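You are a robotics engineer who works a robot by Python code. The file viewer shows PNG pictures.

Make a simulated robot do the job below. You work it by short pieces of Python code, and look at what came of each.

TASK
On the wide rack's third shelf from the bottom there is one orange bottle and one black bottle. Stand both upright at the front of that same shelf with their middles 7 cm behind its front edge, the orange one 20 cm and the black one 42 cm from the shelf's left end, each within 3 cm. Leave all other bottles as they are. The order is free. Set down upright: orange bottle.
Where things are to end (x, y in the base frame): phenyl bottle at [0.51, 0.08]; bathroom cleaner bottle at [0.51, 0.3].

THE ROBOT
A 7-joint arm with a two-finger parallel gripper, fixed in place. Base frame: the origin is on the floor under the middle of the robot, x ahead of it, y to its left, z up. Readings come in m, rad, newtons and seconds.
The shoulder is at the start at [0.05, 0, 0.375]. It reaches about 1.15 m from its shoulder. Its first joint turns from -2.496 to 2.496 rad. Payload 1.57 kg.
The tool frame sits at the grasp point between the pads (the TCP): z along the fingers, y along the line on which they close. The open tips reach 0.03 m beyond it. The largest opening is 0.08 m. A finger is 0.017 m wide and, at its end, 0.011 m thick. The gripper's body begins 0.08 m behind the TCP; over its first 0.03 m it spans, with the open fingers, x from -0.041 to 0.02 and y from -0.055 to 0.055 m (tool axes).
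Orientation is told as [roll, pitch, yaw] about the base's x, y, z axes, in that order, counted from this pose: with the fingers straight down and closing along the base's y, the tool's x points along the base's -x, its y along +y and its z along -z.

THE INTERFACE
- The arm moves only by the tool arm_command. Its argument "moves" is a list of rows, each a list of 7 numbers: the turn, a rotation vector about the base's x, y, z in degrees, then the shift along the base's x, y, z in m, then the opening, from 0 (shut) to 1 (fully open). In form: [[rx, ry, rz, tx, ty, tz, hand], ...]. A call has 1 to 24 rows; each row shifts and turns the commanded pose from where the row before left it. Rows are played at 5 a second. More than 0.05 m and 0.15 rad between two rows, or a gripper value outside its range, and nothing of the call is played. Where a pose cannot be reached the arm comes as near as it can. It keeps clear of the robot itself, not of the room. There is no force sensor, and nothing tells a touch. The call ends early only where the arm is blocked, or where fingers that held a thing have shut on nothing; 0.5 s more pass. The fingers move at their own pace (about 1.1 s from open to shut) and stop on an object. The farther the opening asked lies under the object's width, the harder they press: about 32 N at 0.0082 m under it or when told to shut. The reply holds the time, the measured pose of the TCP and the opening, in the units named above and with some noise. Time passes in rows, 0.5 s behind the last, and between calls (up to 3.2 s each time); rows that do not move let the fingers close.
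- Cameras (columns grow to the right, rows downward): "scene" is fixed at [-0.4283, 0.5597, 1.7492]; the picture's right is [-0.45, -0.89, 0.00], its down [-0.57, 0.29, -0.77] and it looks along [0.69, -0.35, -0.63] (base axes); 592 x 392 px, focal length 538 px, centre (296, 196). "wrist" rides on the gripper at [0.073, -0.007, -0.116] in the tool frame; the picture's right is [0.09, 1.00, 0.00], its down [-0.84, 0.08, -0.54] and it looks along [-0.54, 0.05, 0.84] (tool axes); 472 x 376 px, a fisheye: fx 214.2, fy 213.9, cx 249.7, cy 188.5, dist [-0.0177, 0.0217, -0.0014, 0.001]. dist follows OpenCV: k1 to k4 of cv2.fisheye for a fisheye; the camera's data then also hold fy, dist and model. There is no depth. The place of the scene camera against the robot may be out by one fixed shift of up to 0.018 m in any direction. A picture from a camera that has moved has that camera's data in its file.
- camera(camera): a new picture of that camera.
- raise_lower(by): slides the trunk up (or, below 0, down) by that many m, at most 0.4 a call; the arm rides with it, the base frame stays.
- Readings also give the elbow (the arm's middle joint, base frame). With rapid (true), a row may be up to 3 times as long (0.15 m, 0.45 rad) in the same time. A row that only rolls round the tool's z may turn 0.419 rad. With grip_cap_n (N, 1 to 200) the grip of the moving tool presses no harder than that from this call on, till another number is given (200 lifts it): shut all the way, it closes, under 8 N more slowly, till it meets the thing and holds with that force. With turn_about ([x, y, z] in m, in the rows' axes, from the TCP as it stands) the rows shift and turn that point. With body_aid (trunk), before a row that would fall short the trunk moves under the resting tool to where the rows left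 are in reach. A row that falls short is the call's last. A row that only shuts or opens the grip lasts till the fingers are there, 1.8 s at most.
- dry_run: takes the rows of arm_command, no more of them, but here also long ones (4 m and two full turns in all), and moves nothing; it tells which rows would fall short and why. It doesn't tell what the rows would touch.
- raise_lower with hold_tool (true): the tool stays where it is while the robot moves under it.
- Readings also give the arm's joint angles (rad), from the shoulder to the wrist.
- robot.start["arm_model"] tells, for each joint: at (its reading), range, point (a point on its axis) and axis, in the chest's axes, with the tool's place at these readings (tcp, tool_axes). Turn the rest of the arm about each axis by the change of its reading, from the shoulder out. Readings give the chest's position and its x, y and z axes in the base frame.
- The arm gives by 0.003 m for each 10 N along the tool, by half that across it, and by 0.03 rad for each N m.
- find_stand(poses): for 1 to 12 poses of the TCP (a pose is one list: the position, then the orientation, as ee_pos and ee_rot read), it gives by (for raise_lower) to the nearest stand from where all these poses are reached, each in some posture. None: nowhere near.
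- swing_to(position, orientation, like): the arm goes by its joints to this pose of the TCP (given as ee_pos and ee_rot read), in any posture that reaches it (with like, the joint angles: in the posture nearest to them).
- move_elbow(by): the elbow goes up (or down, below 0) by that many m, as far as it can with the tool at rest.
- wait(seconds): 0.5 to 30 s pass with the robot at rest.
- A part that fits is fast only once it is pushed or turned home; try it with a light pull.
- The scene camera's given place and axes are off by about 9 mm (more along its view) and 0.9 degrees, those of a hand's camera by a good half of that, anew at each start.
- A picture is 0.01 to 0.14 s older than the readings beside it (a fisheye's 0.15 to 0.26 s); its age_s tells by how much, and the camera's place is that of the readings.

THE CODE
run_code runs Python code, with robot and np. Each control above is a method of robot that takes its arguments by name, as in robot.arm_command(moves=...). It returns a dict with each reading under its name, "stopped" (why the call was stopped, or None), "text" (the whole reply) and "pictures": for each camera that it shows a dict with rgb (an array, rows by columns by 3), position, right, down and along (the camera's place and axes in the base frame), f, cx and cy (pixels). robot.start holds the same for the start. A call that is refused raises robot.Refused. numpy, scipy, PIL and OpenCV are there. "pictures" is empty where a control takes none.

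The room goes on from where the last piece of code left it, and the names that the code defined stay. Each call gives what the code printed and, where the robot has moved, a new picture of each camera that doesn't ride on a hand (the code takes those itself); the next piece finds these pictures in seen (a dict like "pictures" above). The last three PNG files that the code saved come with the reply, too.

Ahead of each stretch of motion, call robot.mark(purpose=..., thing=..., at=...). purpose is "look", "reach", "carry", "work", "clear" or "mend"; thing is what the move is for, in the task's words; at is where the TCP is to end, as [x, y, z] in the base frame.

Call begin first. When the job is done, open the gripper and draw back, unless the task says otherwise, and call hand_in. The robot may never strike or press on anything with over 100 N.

Request:
begin()

```text
The code runs in /workdir/runs/start0.
time_s: 0.0
ee_pos: [0.3941, -0.0398, 0.7364]
ee_rot: [0.0, 0.0, 0.0]
width: 0.08
joint angles: [0.183, -0.014, -0.033, 0.323, 0.068, 0.63, -0.164]
elbow: [0.1565, -0.0022, 0.9917]
trunk travel left (down, up): [-0.095, 0.115]
chest position: [-0.0003, 0.0001, 0.4597]
chest axes: [[1.0, 0.0, -0.0004], [0.0, 1.0, -0.0009], [0.0004, 0.0009, 1.0]]
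at 0 s; pictures: scene
```

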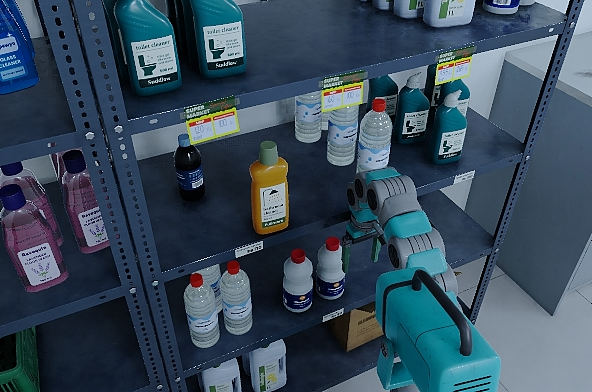

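```python
import json, cv2
from PIL import Image
s=robot.start
for k,v in s.items():
    if k!='pictures': print(k, v)
p=s['pictures']['scene']
print({k:v for k,v in p.items() if k!='rgb'})
w=robot.camera(camera='wrist')
print({k:v for k,v in w['pictures']['wrist'].items() if k!='rgb'})
Image.fromarray(p['rgb']).resize((592*3,392*3),Image.LANCZOS).save('s0.png')
Image.fromarray(w['pictures']['wrist']['rgb']).resize((472*2,376*2),Image.LANCZOS).save('w0.png')
```

```text
stopped None
text time_s: 0.0
ee_pos: [0.3941, -0.0398, 0.7364]
ee_rot: [0.0, 0.0, 0.0]
width: 0.08
joint angles: [0.183, -0.014, -0.033, 0.323, 0.068, 0.63, -0.164]
elbow: [0.1565, -0.0022, 0.9917]
trunk travel left (down, up): [-0.095, 0.115]
chest position: [-0.0003, 0.0001, 0.4597]
chest axes: [[1.0, 0.0, -0.0004], [0.0, 1.0, -0.0009], [0.0004, 0.0009, 1.0]]
time_s 0.0
ee_pos [0.3941, -0.0398, 0.7364]
ee_rot [0.0, 0.0, 0.0]
width 0.08
joint angles [0.183, -0.014, -0.033, 0.323, 0.068, 0.63, -0.164]
elbow [0.1565, -0.0022, 0.9917]
trunk travel left (down, up) [-0.095, 0.115]
chest position [-0.0003, 0.0001, 0.4597]
chest axes [[1.0, 0.0, -0.0004], [0.0, 1.0, -0.0009], [0.0004, 0.0009, 1.0]]
arm_model {'at': [0.18343, -0.01379, -0.03264, 0.32271, 0.06877, 0.63041, -0.16441], 'range': [[-2.46091, 2.46091], [-0.41888, 0.64577], [-0.62832, 0.62832], [-0.29671, 0.64577], [-2.86234, 2.86234], [-0.68068, 0.68068], [-3.00197, 3.00197]], 'point': [[0.0498, -0.0003, -0.0847], [0.0468, 0.0, 0.1442], [0.0413, 0.0033, 0.288], [0.1576, -0.0027, 0.531], [0.225, -0.0139, 0.5537], [0.3936, -0.0418, 0.4935], [0.3937, -0.0417, 0.4335]], 'axis': [[0.0004, 0.0009, -1.0], [0.5472, 2.9497, 0.0028], [1.9647, -0.3645, 0.0832], [0.7387, 3.9228, -0.2573], [0.9361, -0.1556, 0.3153], [0.491, 2.9596, 0.0029], [0.0004, 0.0009, -1.0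]], 'slides': [False, False, False, False, False, False, False], 'tcp': [0.3937, -0.0416, 0.2785], 'tool_axes': [[-1.0, -0.0001, -0.0004], [-0.0001, 1.0, 0.0009], [0.0004, 0.0009, -1.0]]}
{'position': array([-0.4283,  0.5597,  1.7492]), 'right': array([-0.449 , -0.8935,  0.    ]), 'down': array([-0.5672,  0.2851, -0.7726]), 'along': array([ 0.6904, -0.3469, -0.6348]), 'f': 538.5, 'cx': 296.0, 'cy': 196.0, 'age_s': 0.04}
{'position': array([ 0.3222, -0.0457,  0.8537]), 'right': array([-0.0916,  0.9957, -0.0013]), 'down': array([0.8375, 0.0777, 0.541 ]), 'along': array([ 0.5388,  0.0485, -0.8411]), 'f': 214.2, 'cx': 249.7, 'cy': 188.5, 'fy': 213.9, 'dist': array([-0.0177,  0.0217, -0.0014,  0.001 ]), 'model': 'fisheye', 'age_s': 0.236}
at 0 s; pictures: s0.png, w0.png
```

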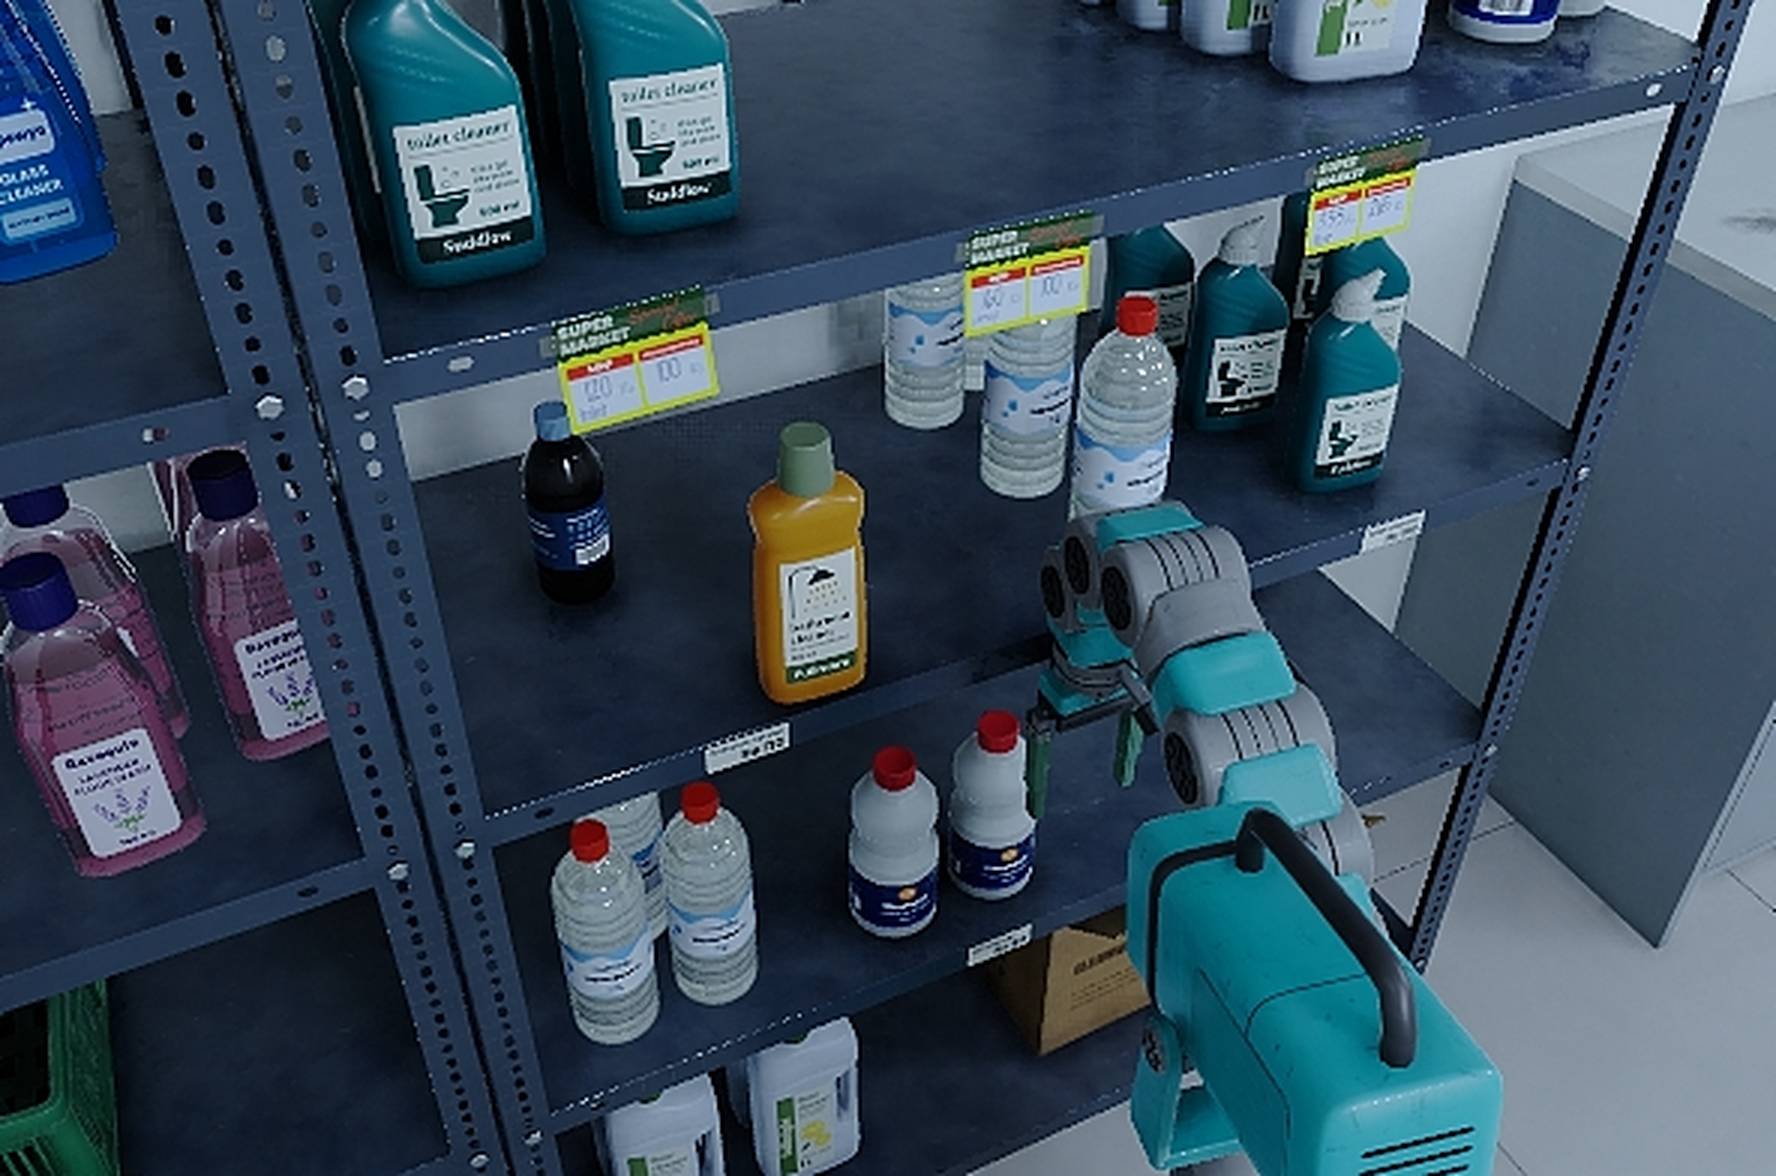

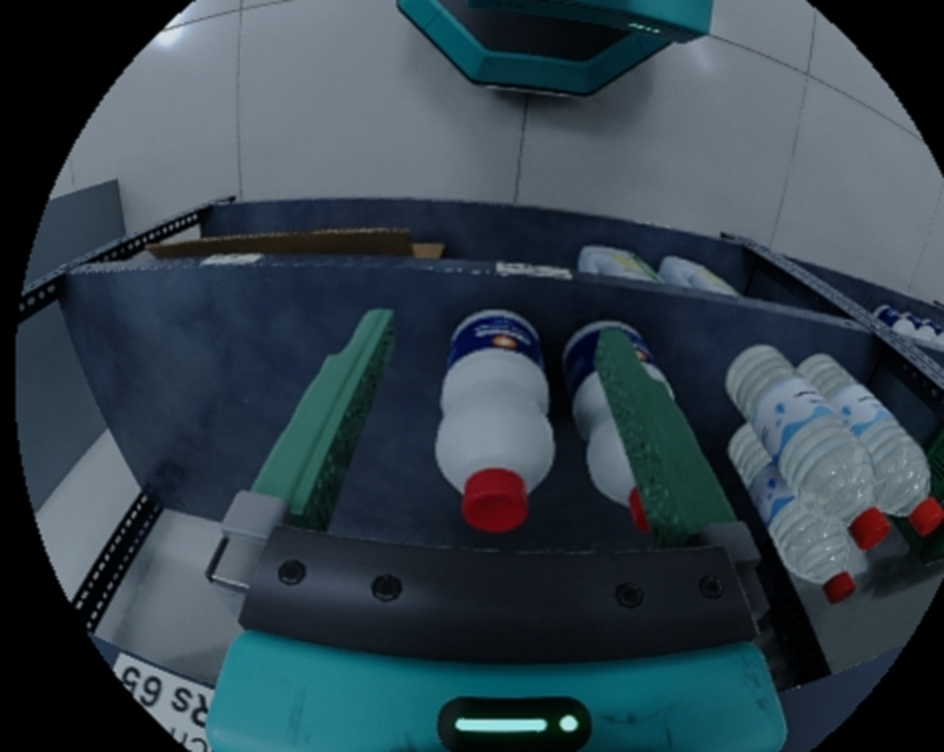

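```python
def ray(p,u,v):
    if p.get('model')=='fisheye':
        K=np.array([[p['f'],0,p['cx']],[0,p['fy'],p['cy']],[0,0,1]])
        xd=(u-p['cx'])/p['f']; yd=(v-p['cy'])/p['fy']
        td=np.hypot(xd,yd); k=p['dist']; t=td
        for _ in range(30):
            t=td/(1+k[0]*t**2+k[1]*t**4+k[2]*t**6+k[3]*t**8)
        d=np.array([np.sin(t)*xd/max(td,1e-9),np.sin(t)*yd/max(td,1e-9),np.cos(t)])
    else:
        d=np.array([(u-p['cx'])/p['f'],(v-p['cy'])/p['f'],1])
    d=d[0]*np.array(p['right'])+d[1]*np.array(p['down'])+d[2]*np.array(p['along'])
    return np.array(p['position']),d/np.linalg.norm(d)
def hit(p,u,v,ax,val):
    o,d=ray(p,u,v); return o+d*(val-o[ax])/d[ax]
def proj(p,X):
    X=np.array(X,float)-p['position']; c=np.array([X@p['right'],X@p['down'],X@p['along']])
    if p.get('model')=='fisheye':
        r=np.hypot(c[0],c[1]); t=np.arctan2(r,c[2]);k=p['dist']
        td=t*(1+k[0]*t**2+k[1]*t**4+k[2]*t**6+k[3]*t**8)
        return np.array([p['cx']+p['f']*td*c[0]/r,p['cy']+p['fy']*td*c[1]/r])
    return np.array([p['cx']+p['f']*c[0]/c[2],p['cy']+p['f']*c[1]/c[2]])
S0=p
np.set_printoptions(precision=4,suppress=True)
for n,(u,v) in dict(s3L=(487,818),s3M=(850,705),s3R=(1570,455),s4L=(385,362),s4R=(1690,66),s2L=(552,1115),s2R=(1478,738)).items():
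    print(n,hit(p,u/3,v/3,0,0.44))
def crop(p,box,sc,name):
    Image.fromarray(p['rgb']).crop(box).resize(((box[2]-box[0])*sc,(box[3]-box[1])*sc),Image.BICUBIC).save(name)
crop(p,(150,110,310,270),7,'c1.png')
crop(p,(280,70,440,290),6,'c2.png')
```

```text
s3L [0.44   0.4579 0.8524]
s3M [0.44   0.1581 0.8403]
s3R [ 0.44   -0.6258  0.8434]
s4L [0.44   0.456  1.2464]
s4R [ 0.44   -0.6179  1.2353]
s2L [0.44   0.461  0.4631]
s2R [ 0.44   -0.6257  0.4543]
at 0 s; pictures: c1.png, c2.png
```

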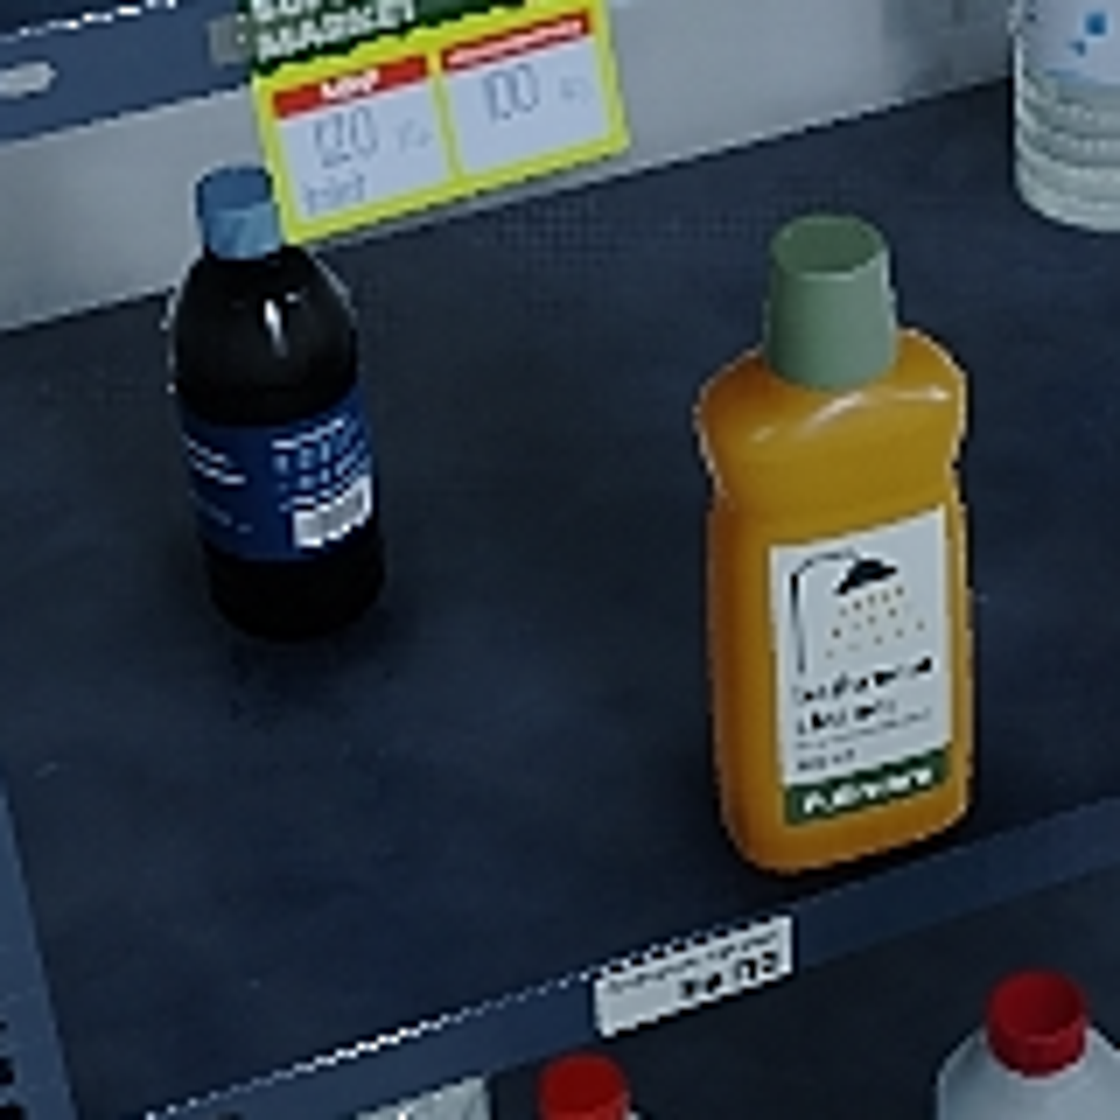

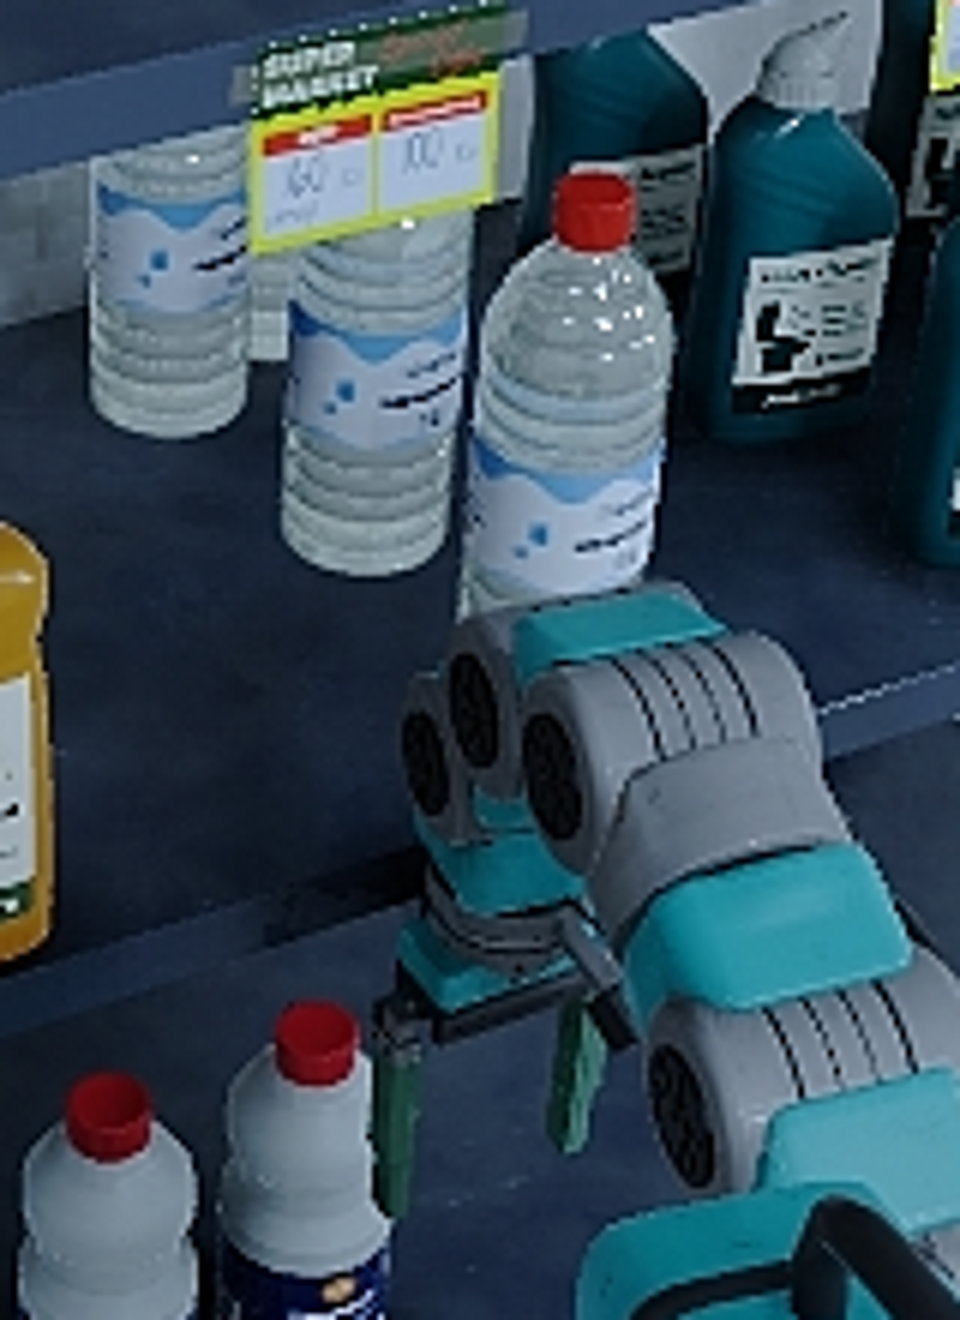

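```python
W0=w['pictures']['wrist']
def tri(obs):
    A=np.zeros((3,3));b=np.zeros(3);rs=[]
    for pp,u,v in obs:
        o,d=ray(pp,u,v);M=np.eye(3)-np.outer(d,d);A+=M;b+=M@o;rs.append((o,M))
    X=np.linalg.solve(A,b)
    return X,[np.linalg.norm(M@(X-o)) for o,M in rs]
for sy in (1,-1):
    X=[0.3941,-0.0398+sy*0.045,0.7064]
    q=proj(S0,X);print('tip',sy,q,(q-[280,70])*6, proj(W0,X)*2)
print('capA',tri([(S0,998/3,722/3),(W0,495/2,508/2)]))
print('wcap1',tri([(S0,700/3,793/3),(W0,872/2,532/2)]))
print('wcap2',tri([(S0,589/3,831/3),(W0,930/2,518/2)]))
print('tag L',tri([(S0,968/3,945/3),(W0,570/2,277/2)]))
print('tag R',tri([(S0,1031/3,924/3),(W0,497/2,273/2)]))
print('s2R',tri([(S0,1478/3,738/3),(W0,68/2,272/2)]))
print('s2L',tri([(S0,552/3,1115/3),(W0,868/2,330/2)]))
zs=0.845
def c1(u,v): return 150+u/7,110+v/7
print('black base front',hit(S0,*c1(300,638),2,zs),'L',hit(S0,*c1(208,590),2,zs),'R',hit(S0,*c1(386,570),2,zs))
print('orange base',hit(S0,*c1(775,873),2,zs),hit(S0,*c1(960,828),2,zs),hit(S0,*c1(725,830),2,zs))
crop(S0,(320,200,400,280),12,'c1.png')
```

```text
tip 1 [343.7827 264.5811] [ 382.6964 1167.4867] [611.2224 337.872 ]
tip -1 [372.5523 253.6004] [ 555.3135 1101.6027] [382.5362 319.0415]
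capA (array([ 0.5109, -0.0285,  0.688 ]), [np.float64(0.007020680933858833), np.float64(0.007020680933858871)])
wcap1 (array([0.519 , 0.268 , 0.7213]), [np.float64(0.004916852551157153), np.float64(0.004916852551157302)])
wcap2 (array([0.5194, 0.3688, 0.7207]), [np.float64(0.003938247582787431), np.float64(0.003938247582787655)])
tag L (array([0.45  , 0.0335, 0.4537]), [np.float64(0.0049948965592422415), np.float64(0.00499489655924221)])
tag R (array([ 0.4554, -0.0401,  0.4411]), [np.float64(0.007877676518257952), np.float64(0.007877676518257822)])
s2R (array([ 0.4477, -0.6314,  0.4585]), [np.float64(0.00966418759722597), np.float64(0.009664187597225978)])
s2L (array([0.4473, 0.4617, 0.461 ]), [np.float64(0.00500902191211872), np.float64(0.005009021912118678)])
black base front [0.6573 0.3161 0.845 ] L [0.7001 0.3383 0.845 ] R [0.6813 0.2739 0.845 ]
orange base [0.4611 0.2089 0.845 ] [0.4529 0.1414 0.845 ] [0.4891 0.2157 0.845 ]
at 0 s; pictures: c1.png
```

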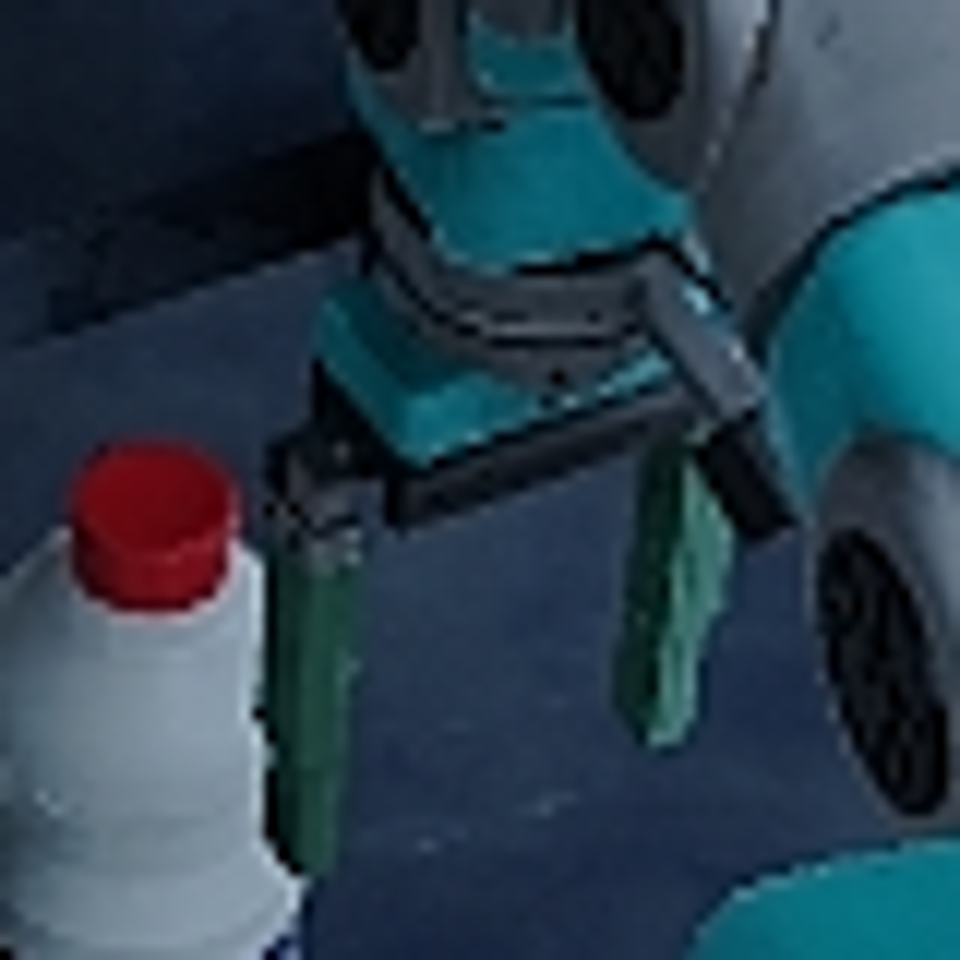

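```python
# average several frames for less grain
def avg(cam,n=6):
    ps=[robot.camera(camera=cam)['pictures'][cam] for _ in range(n)]
    q=dict(ps[-1]); q['rgb']=np.mean([x['rgb'].astype(float) for x in ps],0).round().astype(np.uint8)
    for k in ('position','right','down','along'): q[k]=np.mean([x[k] for x in ps],0)
    return q
S0=avg('scene'); W0=avg('wrist')
def gam(rgb,g=0.6): return (255*(rgb/255.)**g).astype(np.uint8)
def crop(p,box,sc,name,g=0.7,pts=(),grid=10):
    im=np.array(Image.fromarray(gam(p['rgb'],g)).crop(box).resize(((box[2]-box[0])*sc,(box[3]-box[1])*sc),Image.BICUBIC))
    if grid:
        for u in range((box[0]//grid+1)*grid,box[2],grid):
            x=int((u-box[0])*sc); cv2.line(im,(x,0),(x,8),(255,255,0),1); cv2.putText(im,str(u),(x-12,20),0,0.35,(255,255,0),1)
        for v in range((box[1]//grid+1)*grid,box[3],grid):
            y=int((v-box[1])*sc); cv2.line(im,(0,y),(8,y),(255,255,0),1); cv2.putText(im,str(v),(10,y+4),0,0.35,(255,255,0),1)
    for X in pts:
        q=(proj(p,X)-box[:2])*sc
        if np.all(np.abs(q)<1e4): cv2.circle(im,(int(q[0]),int(q[1])),2,(255,0,0),-1)
    Image.fromarray(im).save(name)
crop(S0,(60,80,300,392),4,'c1.png',grid=20)
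crop(S0,(400,0,592,330),4,'c2.png',grid=20)
crop(W0,(0,0,472,376),3,'c3.png',grid=20)
```

```text
at 0 s; pictures: c1.png, c2.png, c3.png
```

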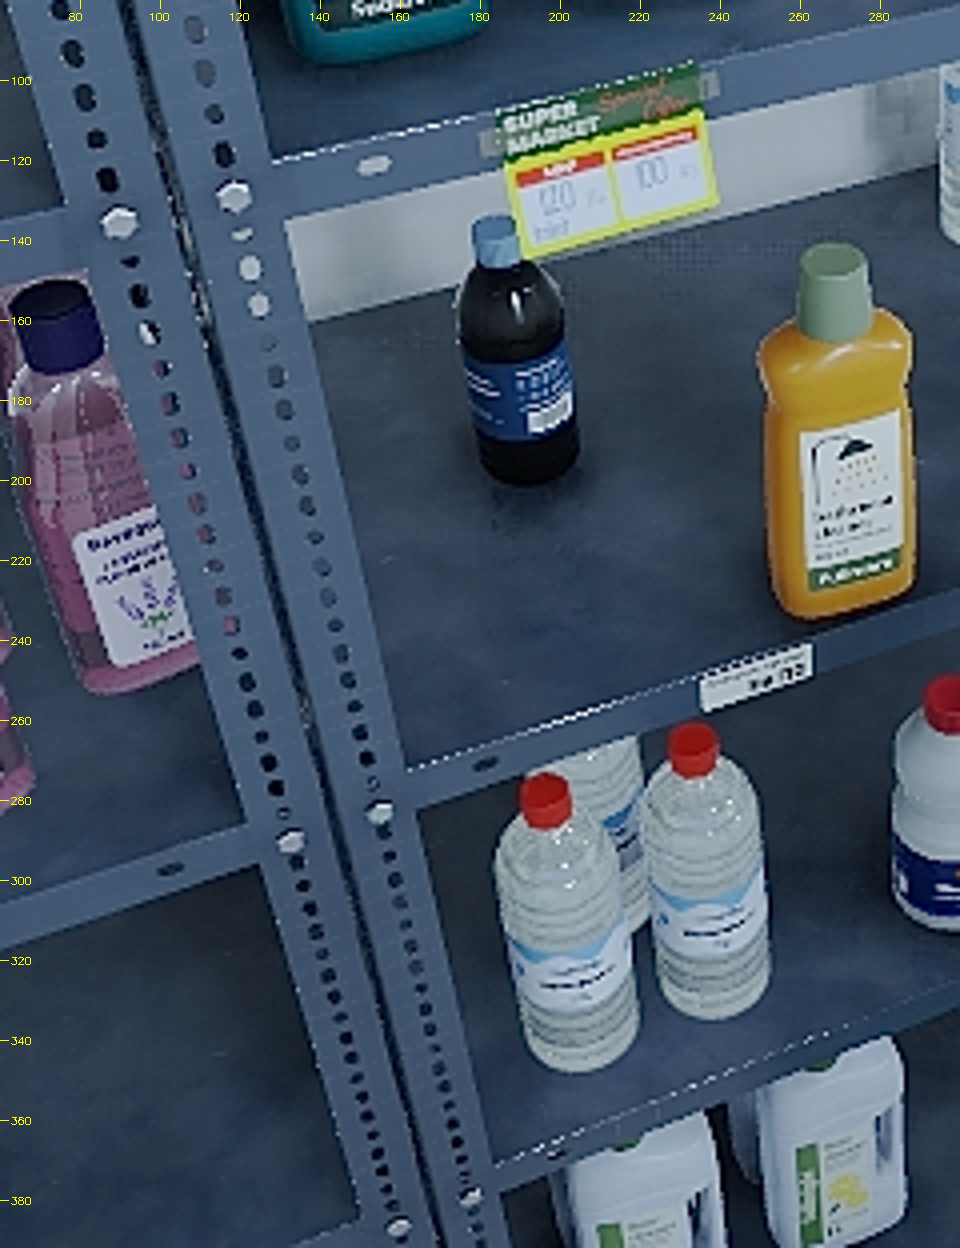

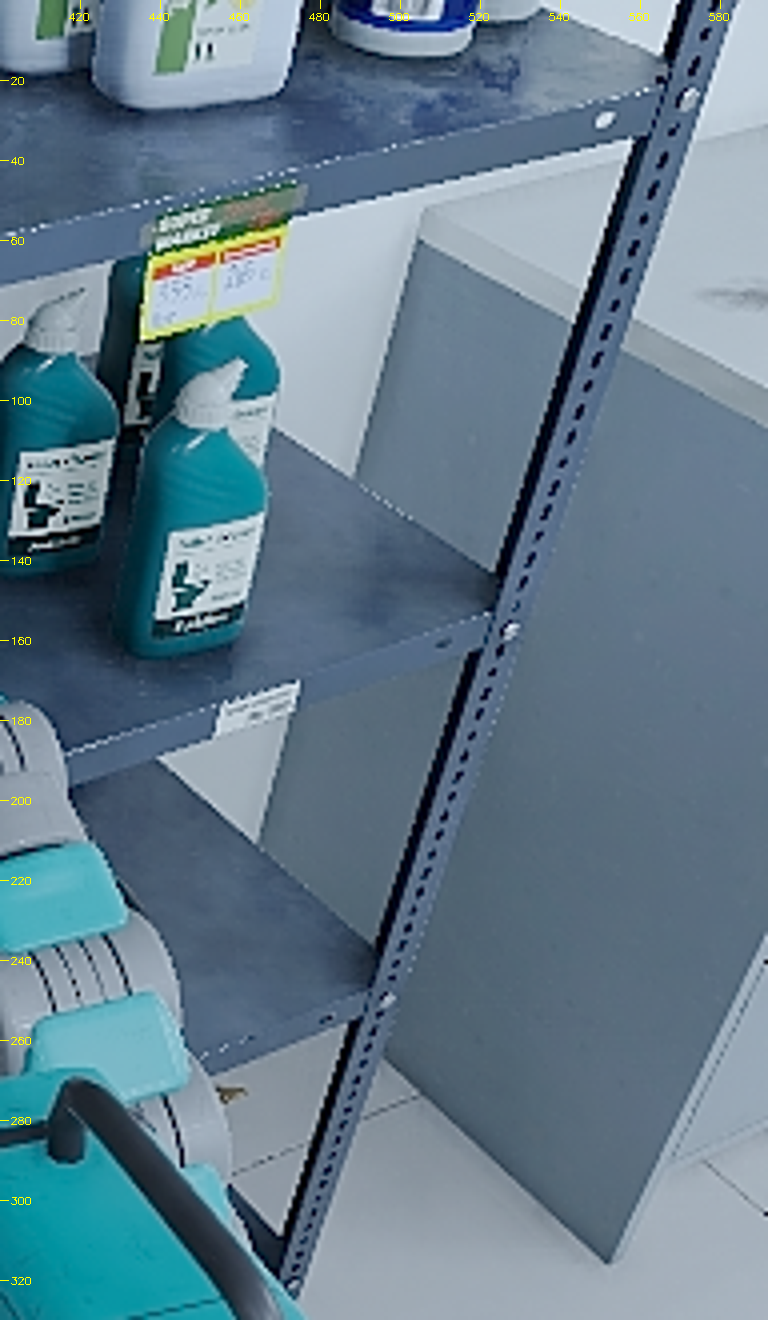

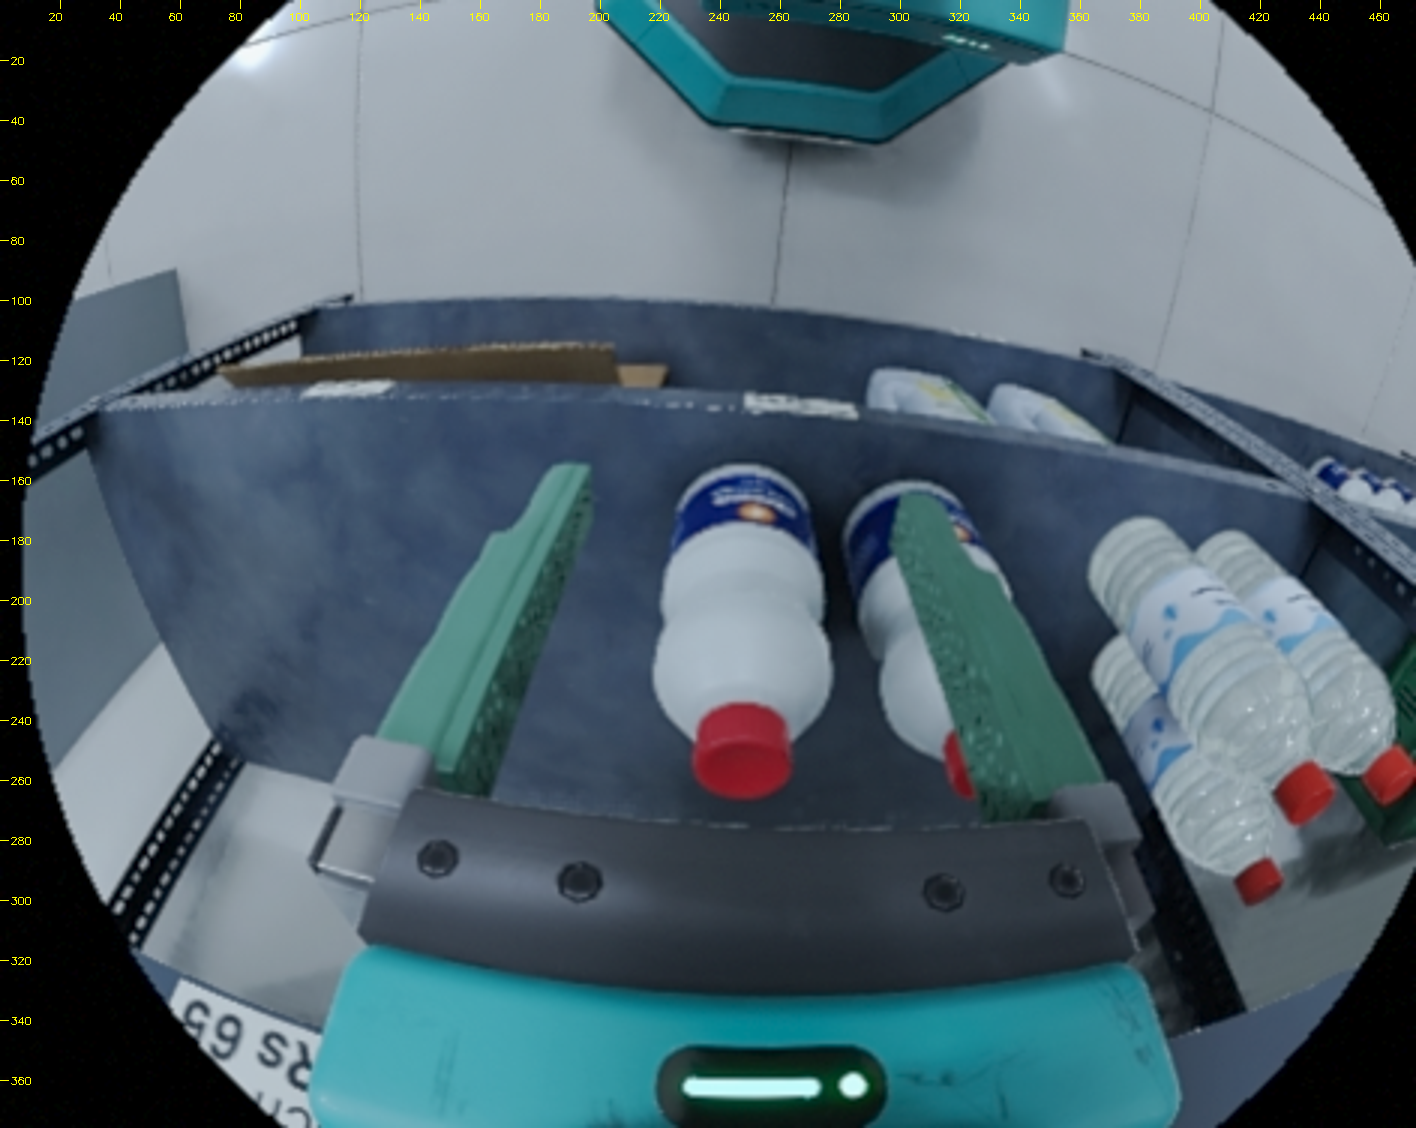

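```python
from scipy.optimize import least_squares
from scipy.spatial.transform import Rotation as Rot
def corr(p,x):
    # x: rotvec (camera axes), shift (camera axes)
    R=np.array([p['right'],p['down'],p['along']]).T
    R2=R@Rot.from_rotvec(x[:3]).as_matrix()
    q=dict(p); q['right'],q['down'],q['along']=R2.T; q['position']=np.array(p['position'])+R@x[3:6]; return q
A=lambda u,v:np.array([60+u/4,80+v/4]); B=lambda u,v:np.array([400+u/4,v/4]); C=lambda u,v:np.array([u/3,v/3])
names=['xf','yL','yR','z1','z2','z3','z4','ybL','ybR','db','lip']
x0=np.r_[np.zeros(12),0.44,0.46,-0.62,0.08,0.47,0.86,1.25,0.48,-0.64,0.015,0.03, 0.51,-0.03,0.69, .52,.268,.72, .52,.369,.72, 0.033,-0.04]
def res0(x):
    S=corr(S0,x[:6]);W=corr(W0,x[6:12]); xf,yL,yR,z1,z2,z3,z4,ybL,ybR,db,lip=x[12:23]; P=x[23:32].reshape(3,3); t1,t2=x[32:34]
    r=[]
    def o(c,X,uv,s=0.7): r.extend((proj(c,X)-uv)/s)
    o(S,[xf,yL,z4],A(272,163));o(S,[xf,yL,z3],A(406,772));o(S,[xf,yL,z2],A(494,1166))
    o(S,[xf,yL,z4-lip],A(285,220));o(S,[xf,yL,z3-lip],A(416,809))
    o(S,[xf,yR,z4],B(667,87),1);o(S,[xf,yR,z3],B(494,612),1);o(S,[xf,yR,z2],B(372,984),1.3)
    for z,a,b in ((z4,A(233,197),B(689,98)),(z3,A(380,812),B(511,630)),(z2,A(471,1197),B(388,999))):
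        o(S,[xf-0.005,ybL,z-db],a);o(S,[xf-0.005,ybR,z-db],b)
    o(S,[xf-0.005,ybR,z1-db],B(294,1283))
    o(S,[0.3941,-0.0398+0.045,0.7064],[346.0,272.0],1);o(S,[0.3941,-0.0398-0.045,0.7064],[374.6,261.0],1)
    o(W,[0.3941-0.006,-0.0398+0.045,0.7064],C(917,494),1.5);o(W,[0.3941-0.006,-0.0398-0.045,0.7064],C(572,464),1.5)
    o(W,[xf,yR,z2],C(103,409),1.2);o(W,[xf,yL,z2],C(1310,498),1.2)
    o(W,[xf,yR,z1],C(318,309),1.5);o(W,[xf,yL,z1],C(1118,369),1.5)
    o(W,[xf,t1,z2],C(857,418),1);o(W,[xf,t2,z2],C(745,408),1)
    o(S,[xf,t1,z2],[968/3,944/3],1);o(S,[xf,t2,z2],[1031/3,923/3],1)
    o(S,P[0],[320+152/12,200+505/12]);o(W,P[0],C(743,768),1)
    o(S,P[1],A(693,740));o(W,P[1],C(1314,802),1)
    o(S,P[2],A(545,791));o(W,P[2],C(1398,783),1)
    r.extend(x[:3]/0.01);r.extend(x[3:6]/[0.01,0.01,0.013]);r.extend(x[6:9]/0.006);r.extend(x[9:12]/0.003)
    r.append((xf-0.44)/0.003)
    return np.array(r)
sol=least_squares(res0,x0,x_scale=0.01); x=sol.x; X0=x.copy()
sd=np.sqrt(np.diag(np.linalg.inv(sol.jac.T@sol.jac)))
print(x[:12]);print({n:(round(a,4),round(b,4)) for n,a,b in zip(names,x[12:],sd[12:])});print(sol.fun.round(1))
S=corr(S0,x[:6]); zs=x[17]; xf=x[12]
print('black base front',hit(S,*c1(300,638),2,zs),'L',hit(S,*c1(208,590),2,zs),'R',hit(S,*c1(386,570),2,zs))
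print('orange base',hit(S,*c1(775,873),2,zs),hit(S,*c1(960,828),2,zs),hit(S,*c1(725,830),2,zs))
print('tag',hit(S,*A(527,260),0,xf),hit(S,*A(719,205),0,xf),hit(S,280+252/6,70+255/6,0,xf),hit(S,280+497/6,70+200/6,0,xf))
print('back',hit(S,*A(312,322),2,zs))
print('water',hit(S,280+168/6,70+395/6,2,zs),hit(S,280+365/6,70+525/6,2,zs),hit(S,280+595/6,70+190/6,2,zs+x[28]-x[16]))
```

```text
[ 0.0069 -0.0029 -0.0077 -0.0004 -0.0055  0.0093  0.0024  0.0008  0.0031
  0.0007 -0.0009 -0.0023]
{'xf': (np.float64(0.4443), np.float64(0.0019)), 'yL': (np.float64(0.4559), np.float64(0.0044)), 'yR': (np.float64(-0.61), np.float64(0.0064)), 'z1': (np.float64(0.1053), np.float64(0.0079)), 'z2': (np.float64(0.483), np.float64(0.0041)), 'z3': (np.float64(0.8625), np.float64(0.0029)), 'z4': (np.float64(1.2553), np.float64(0.0046)), 'ybL': (np.float64(0.4758), np.float64(0.0046)), 'ybR': (np.float64(-0.6275), np.float64(0.0063)), 'db': (np.float64(0.0122), np.float64(0.0013)), 'lip': (np.float64(0.0301), np.float64(0.0016))}
[-0.3 -1.   0.7  1.   0.4  0.3 -0.3 -0.5  0.   0.9  0.2 -0.9 -0.1  0.9
 -0.2  1.3  0.2  1.1 -0.3  1.1 -0.6 -1.5  0.4 -1.1 -0.1 -0.7 -0.  -0.1
 -0.4 -0.2 -0.7 -0.7 -0.3 -0.6 -0.2 -0.4  0.   0.1 -0.7  0.   0.3 -0.1
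 -0.1 -0.1 -0.1 -0.4  0.3  0.2  0.2 -0.1  0.9  1.   0.3 -0.2  0.  -0.6
  0.1 -0.4  0.1  0.6 -0.1  0.5  0.   0.2 -0.   0.2  0.7 -0.3 -0.8 -0.
 -0.6  0.7  0.4  0.1  0.5  0.2 -0.3 -0.8  1.4]
black base front [0.6571 0.3167 0.8625] L [0.6992 0.3388 0.8625] R [0.6816 0.2752 0.8625]
orange base [0.4643 0.2097 0.8625] [0.4571 0.1429 0.8625] [0.4919 0.2166 0.8625]
tag [0.4443 0.3498 1.1722] [0.4443 0.2508 1.176 ] [0.4443 0.0657 1.1714] [ 0.4443 -0.0352  1.1685]
back [0.8992 0.4004 0.8625]
water [ 0.8032 -0.0925  0.8625] [ 0.6604 -0.1247  0.8625] [ 0.5203 -0.1339  1.1106]
at 0 s; pictures: none, as the robot has not moved
```

```python
def onaxis(c,uv,xy):
    o,d=ray(c,*uv); t=(np.array(xy)-o[:2])@d[:2]/(d[:2]@d[:2]); X=o+t*d
    n=np.array([-d[1],d[0]]);n/=np.linalg.norm(n)
    return round(float(X[2]-zs),4), round(float((X[:2]-xy)@n),4)
bk=[0.690,0.307]; og=[0.480,0.176]
for n,uv in dict(top=(235,187),capL=(196,190),capR=(274,185),capbL=(203,240),capbR=(281,235),shL=(172,350),shR=(358,325),labL=(180,400),labR=(363,375),lab2L=(201,530),lab2R=(379,505)).items(): print('bk',n,onaxis(S,c1(*uv),bk))
for n,uv in dict(top=(830,243),capL=(771,245),capR=(889,242),capbL=(765,358),capbR=(897,352),shL=(698,415),shR=(967,380),wL=(718,490),wR=(952,460),bL=(706,600),bR=(972,600)).items(): print('og',n,onaxis(S,c1(*uv),og))
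R0=np.diag([-1.,1,-1])
def Rt(pd,yaw,roll=0): return Rot.from_euler('z',yaw,degrees=True).as_matrix()@Rot.from_euler('y',-(90-pd),degrees=True).as_matrix()@R0@Rot.from_euler('z',roll,degrees=True).as_matrix()
def eul(R): return Rot.from_matrix(R@R0.T).as_euler('xyz')
def Rof(e): return Rot.from_euler('xyz',e).as_matrix()@R0
def row(p0,Ra,p1,Rb,h): return [*Rot.from_matrix(Rb@Ra.T).as_rotvec(degrees=True).tolist(),*(np.array(p1)-p0).tolist(),float(h)]
cur=(np.array(s['ee_pos']),Rof(s['ee_rot']))
keys=[([0.37,-0.02,0.80],Rt(65,8)),([0.37,0.03,0.93],Rt(35,20)),([0.40,0.11,1.06],Rt(15,35)),([0.48,0.176,1.065],Rt(15,35)),([0.51,0.30,1.075],Rt(15,35)),([0.44,0.23,1.08],Rt(15,38)),([0.47,0.16,1.03],Rt(20,45)),([0.58,0.17,0.98],Rt(22,52)),([0.69,0.307,0.955],Rt(22,52)),([0.51,0.08,0.96],Rt(22,50)),([0.43,0.0,0.99],Rt(22,50))]
rows=[];a=cur
for k in keys: rows.append(row(*a,*k,1));a=(np.array(k[0]),k[1])
d=robot.dry_run(moves=rows);print(d)
print(robot.find_stand(poses=[[*k[0],*eul(k[1]).tolist()] for k in keys]))
```

```text
bk top (0.1746, 0.0012)
bk capL (0.1755, 0.0145)
bk capR (0.1736, -0.012)
bk capbL (0.1549, 0.0148)
bk capbR (0.1529, -0.012)
bk shL (0.1113, 0.0314)
bk shR (0.1117, -0.0343)
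bk labL (0.0894, 0.0316)
bk labR (0.0898, -0.0338)
bk lab2L (0.0304, 0.0319)
bk lab2R (0.0305, -0.0335)
og top (0.2386, -0.0011)
og capL (0.2387, 0.0171)
og capR (0.2386, -0.0193)
og capbL (0.1964, 0.0206)
og capbR (0.1971, -0.0211)
og shL (0.176, 0.0427)
og shR (0.1865, -0.0431)
og wL (0.1455, 0.0377)
og wR (0.1546, -0.0381)
og bL (0.1004, 0.0438)
og bR (0.0966, -0.0443)
{'stopped': None, 'text': 'every row is in reach', 'every row is in reach': '', 'pictures': {}}
{'stopped': None, 'text': 'by: 0.1', 'by': 0.1, 'pictures': {}}
at 0 s; pictures: scene
```

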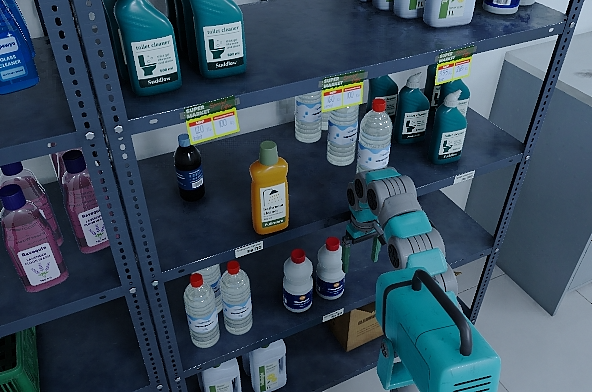

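```python
W=corr(W0,X0[6:12])
for uv in ((183,981),(320,1032),(1178,1033),(1352,970)): print('lip',hit(W,*C(*uv),0,0.442))
am=s['arm_model'];AT=np.array(am['at']);PT=np.array(am['point']);AX=np.array(am['axis']);RG=np.array(am['range'])
def fk(q,chest):
    R=np.eye(3);t=np.array(chest,float);pts=[]
    for i in range(7):
        pts.append(R@PT[i]+t)
        Ri=Rot.from_rotvec(AX[i]*(q[i]-AT[i])).as_matrix()
        t=t+R@(PT[i]-Ri@PT[i]);R=R@Ri
    return R@np.array(am['tcp'])+t,R@np.array(am['tool_axes']).T,np.array(pts)
SC=np.linalg.norm(AX,axis=1)
def ik(P,R,q0,chest):
    def f(q):
        p_,R_,_=fk(q,chest); return np.r_[(p_-P)*100,Rot.from_matrix(R_@R.T).as_rotvec()*30,(q-q0)*0.3,q[2]*0.1]
    r=least_squares(f,np.clip(q0,RG[:,0]+1e-4,RG[:,1]-1e-4),bounds=(RG[:,0],RG[:,1]));return r.x,np.linalg.norm(r.fun[:6])
ch=[0,0,0.4597+0.11]
keys=[([0.394,-0.04,0.846],Rt(90,0)),([0.385,-0.01,0.90],Rt(65,8)),([0.39,0.05,0.99],Rt(35,22)),([0.41,0.12,1.078],Rt(5,38)),([0.48,0.176,1.078],Rt(5,38)),([0.51,0.30,1.085],Rt(5,38)),([0.44,0.245,1.085],Rt(5,38)),([0.47,0.16,1.05],Rt(15,45)),([0.58,0.17,0.98],Rt(22,52)),([0.69,0.307,0.955],Rt(22,52)),([0.6,0.19,0.96],Rt(22,52)),([0.51,0.08,0.96],Rt(22,52)),([0.44,-0.01,0.99],Rt(22,52))]
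q=AT.copy()
for P,R in keys:
    q,e=ik(np.array(P),R,q,ch);pts=fk(q,ch)[2];print(P,q.round(2),round(e,3),'elb',pts[3].round(3),'wr',pts[5].round(3))
```

```text
lip [ 0.442  -0.1498  0.8369]
lip [ 0.442  -0.1142  0.8359]
lip [0.442  0.0562 0.8337]
lip [0.442  0.1208 0.8348]
[0.394, -0.04, 0.846] [ 0.18 -0.01 -0.03  0.32  0.07  0.63 -0.16] 0.0 elb [ 0.158 -0.002  1.101] wr [ 0.394 -0.04   1.061]
[0.385, -0.01, 0.9] [ 0.12 -0.1   0.01  0.37  0.08  0.51 -0.24] 0.0 elb [ 0.054 -0.005  1.116] wr [ 0.295 -0.023  1.095]
[0.39, 0.05, 0.99] [-0.01 -0.16  0.12  0.39  0.11  0.38 -0.37] 0.001 elb [-0.012 -0.054  1.106] wr [ 0.227 -0.016  1.113]
[0.41, 0.12, 1.078] [-0.26 -0.16  0.29  0.39  0.08  0.23 -0.58] 0.002 elb [ 0.036 -0.138  1.076] wr [ 0.241 -0.012  1.097]
[0.48, 0.176, 1.078] [-0.39 -0.09  0.24  0.35  0.14  0.2  -0.58] 0.0 elb [ 0.11  -0.091  1.091] wr [0.311 0.044 1.097]
[0.51, 0.3, 1.085] [-0.48 -0.02  0.05  0.3   0.3   0.19 -0.37] 0.002 elb [0.145 0.026 1.103] wr [0.341 0.168 1.104]
[0.44, 0.245, 1.085] [-0.46 -0.09  0.09  0.36  0.26  0.18 -0.41] 0.0 elb [ 0.077 -0.032  1.113] wr [0.271 0.113 1.104]
[0.47, 0.16, 1.05] [-0.36 -0.09  0.28  0.33  0.1   0.31 -0.64] 0.002 elb [ 0.115 -0.108  1.082] wr [0.323 0.013 1.106]
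[0.58, 0.17, 0.98] [-0.44  0.01  0.35  0.24  0.11  0.39 -0.87] 0.001 elb [ 0.235 -0.08   1.037] wr [0.457 0.013 1.061]
[0.69, 0.307, 0.955] [-0.59  0.19  0.23  0.03  0.35  0.48 -0.67] 0.005 elb [0.355 0.076 0.944] wr [0.567 0.15  1.035]
[0.6, 0.19, 0.96] [-0.42  0.04  0.33  0.24  0.2   0.37 -0.91] 0.002 elb [ 0.256 -0.064  1.03 ] wr [0.477 0.033 1.041]
[0.51, 0.08, 0.96] [-0.19 -0.05  0.42  0.32  0.06  0.39 -0.99] 0.001 elb [ 0.16  -0.159  1.031] wr [ 0.387 -0.077  1.041]
[0.44, -0.01, 0.99] [-0.01 -0.1   0.48  0.31 -0.03  0.49 -0.99] 0.001 elb [ 0.083 -0.195  1.018] wr [ 0.317 -0.167  1.071]
at 0 s; pictures: none, as the robot has not moved
```

```python
from scipy.interpolate import CubicSpline, PchipInterpolator
def show(r): print({k:r[k] for k in ('stopped','time_s','ee_pos','ee_rot','width','joint angles','elbow','chest position') if k in r})
def pose(r): return np.array(r['ee_pos']),Rof(r['ee_rot'])
def path(start,keys,step=0.035,rstep=0.12,h0=None,nmin=2):
    # keys: (pos,R,hand). smooth curve with eased speed
    Ps=np.array([start[0]]+[k[0] for k in keys],float); Rs=[start[1]]+[k[1] for k in keys]
    Hs=np.array([keys[0][2] if h0 is None else h0]+[k[2] for k in keys],float)
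    Vs=np.array([Rot.from_matrix(R@Rs[0].T).as_rotvec() for R in Rs])
    seg=np.maximum(np.linalg.norm(np.diff(Ps,axis=0),axis=1)/step,np.linalg.norm(np.diff(Vs,axis=0),axis=1)/rstep)
    t=np.r_[0,np.cumsum(np.maximum(seg,1e-3))]
    f=PchipInterpolator(t,np.c_[Ps,Vs,Hs])
    tt=np.linspace(0,t[-1],600);Y=f(tt)
    L=np.r_[0,np.cumsum(np.maximum(np.linalg.norm(np.diff(Y[:,:3],axis=0),axis=1)/step,np.linalg.norm(np.diff(Y[:,3:6],axis=0),axis=1)/rstep)+1e-9)]
    n=nmin
    while True:
        v=np.minimum(1,np.minimum((np.arange(n)+1)/3,(n-np.arange(n))/3.5))
        if v.sum()>=L[-1]:break
        n+=1
    Y=f(np.interp(np.cumsum(v)/v.sum()*L[-1],L,tt))
    return [(y[:3],Rot.from_rotvec(y[3:6]).as_matrix()@Rs[0],float(np.clip(y[6],0,1))) for y in Y]
def rows_of(start,pts):
    a=start;out=[]
    for P,R,h in pts: out.append(row(a[0],a[1],P,R,h));a=(P,R)
    return out
robot.mark(purpose='reach',thing='orange bottle',at=[0.48,0.176,1.078])
r=robot.raise_lower(by=0.11);show(r)
W1=avg('wrist',4);crop(W1,(0,0,472,376),3,'c3.png',grid=20)
```

```text
{'stopped': None, 'time_s': 1.9, 'ee_pos': [0.3951, -0.0393, 0.8484], 'ee_rot': [-0.002, 0.0, 0.0], 'width': 0.08, 'joint angles': [0.185, -0.014, -0.033, 0.323, 0.07, 0.63, -0.166], 'elbow': [0.1583, -0.002, 1.1015], 'chest position': [-0.0001, 0.001, 0.5692]}
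at 2 s; pictures: scene, c3.png
```

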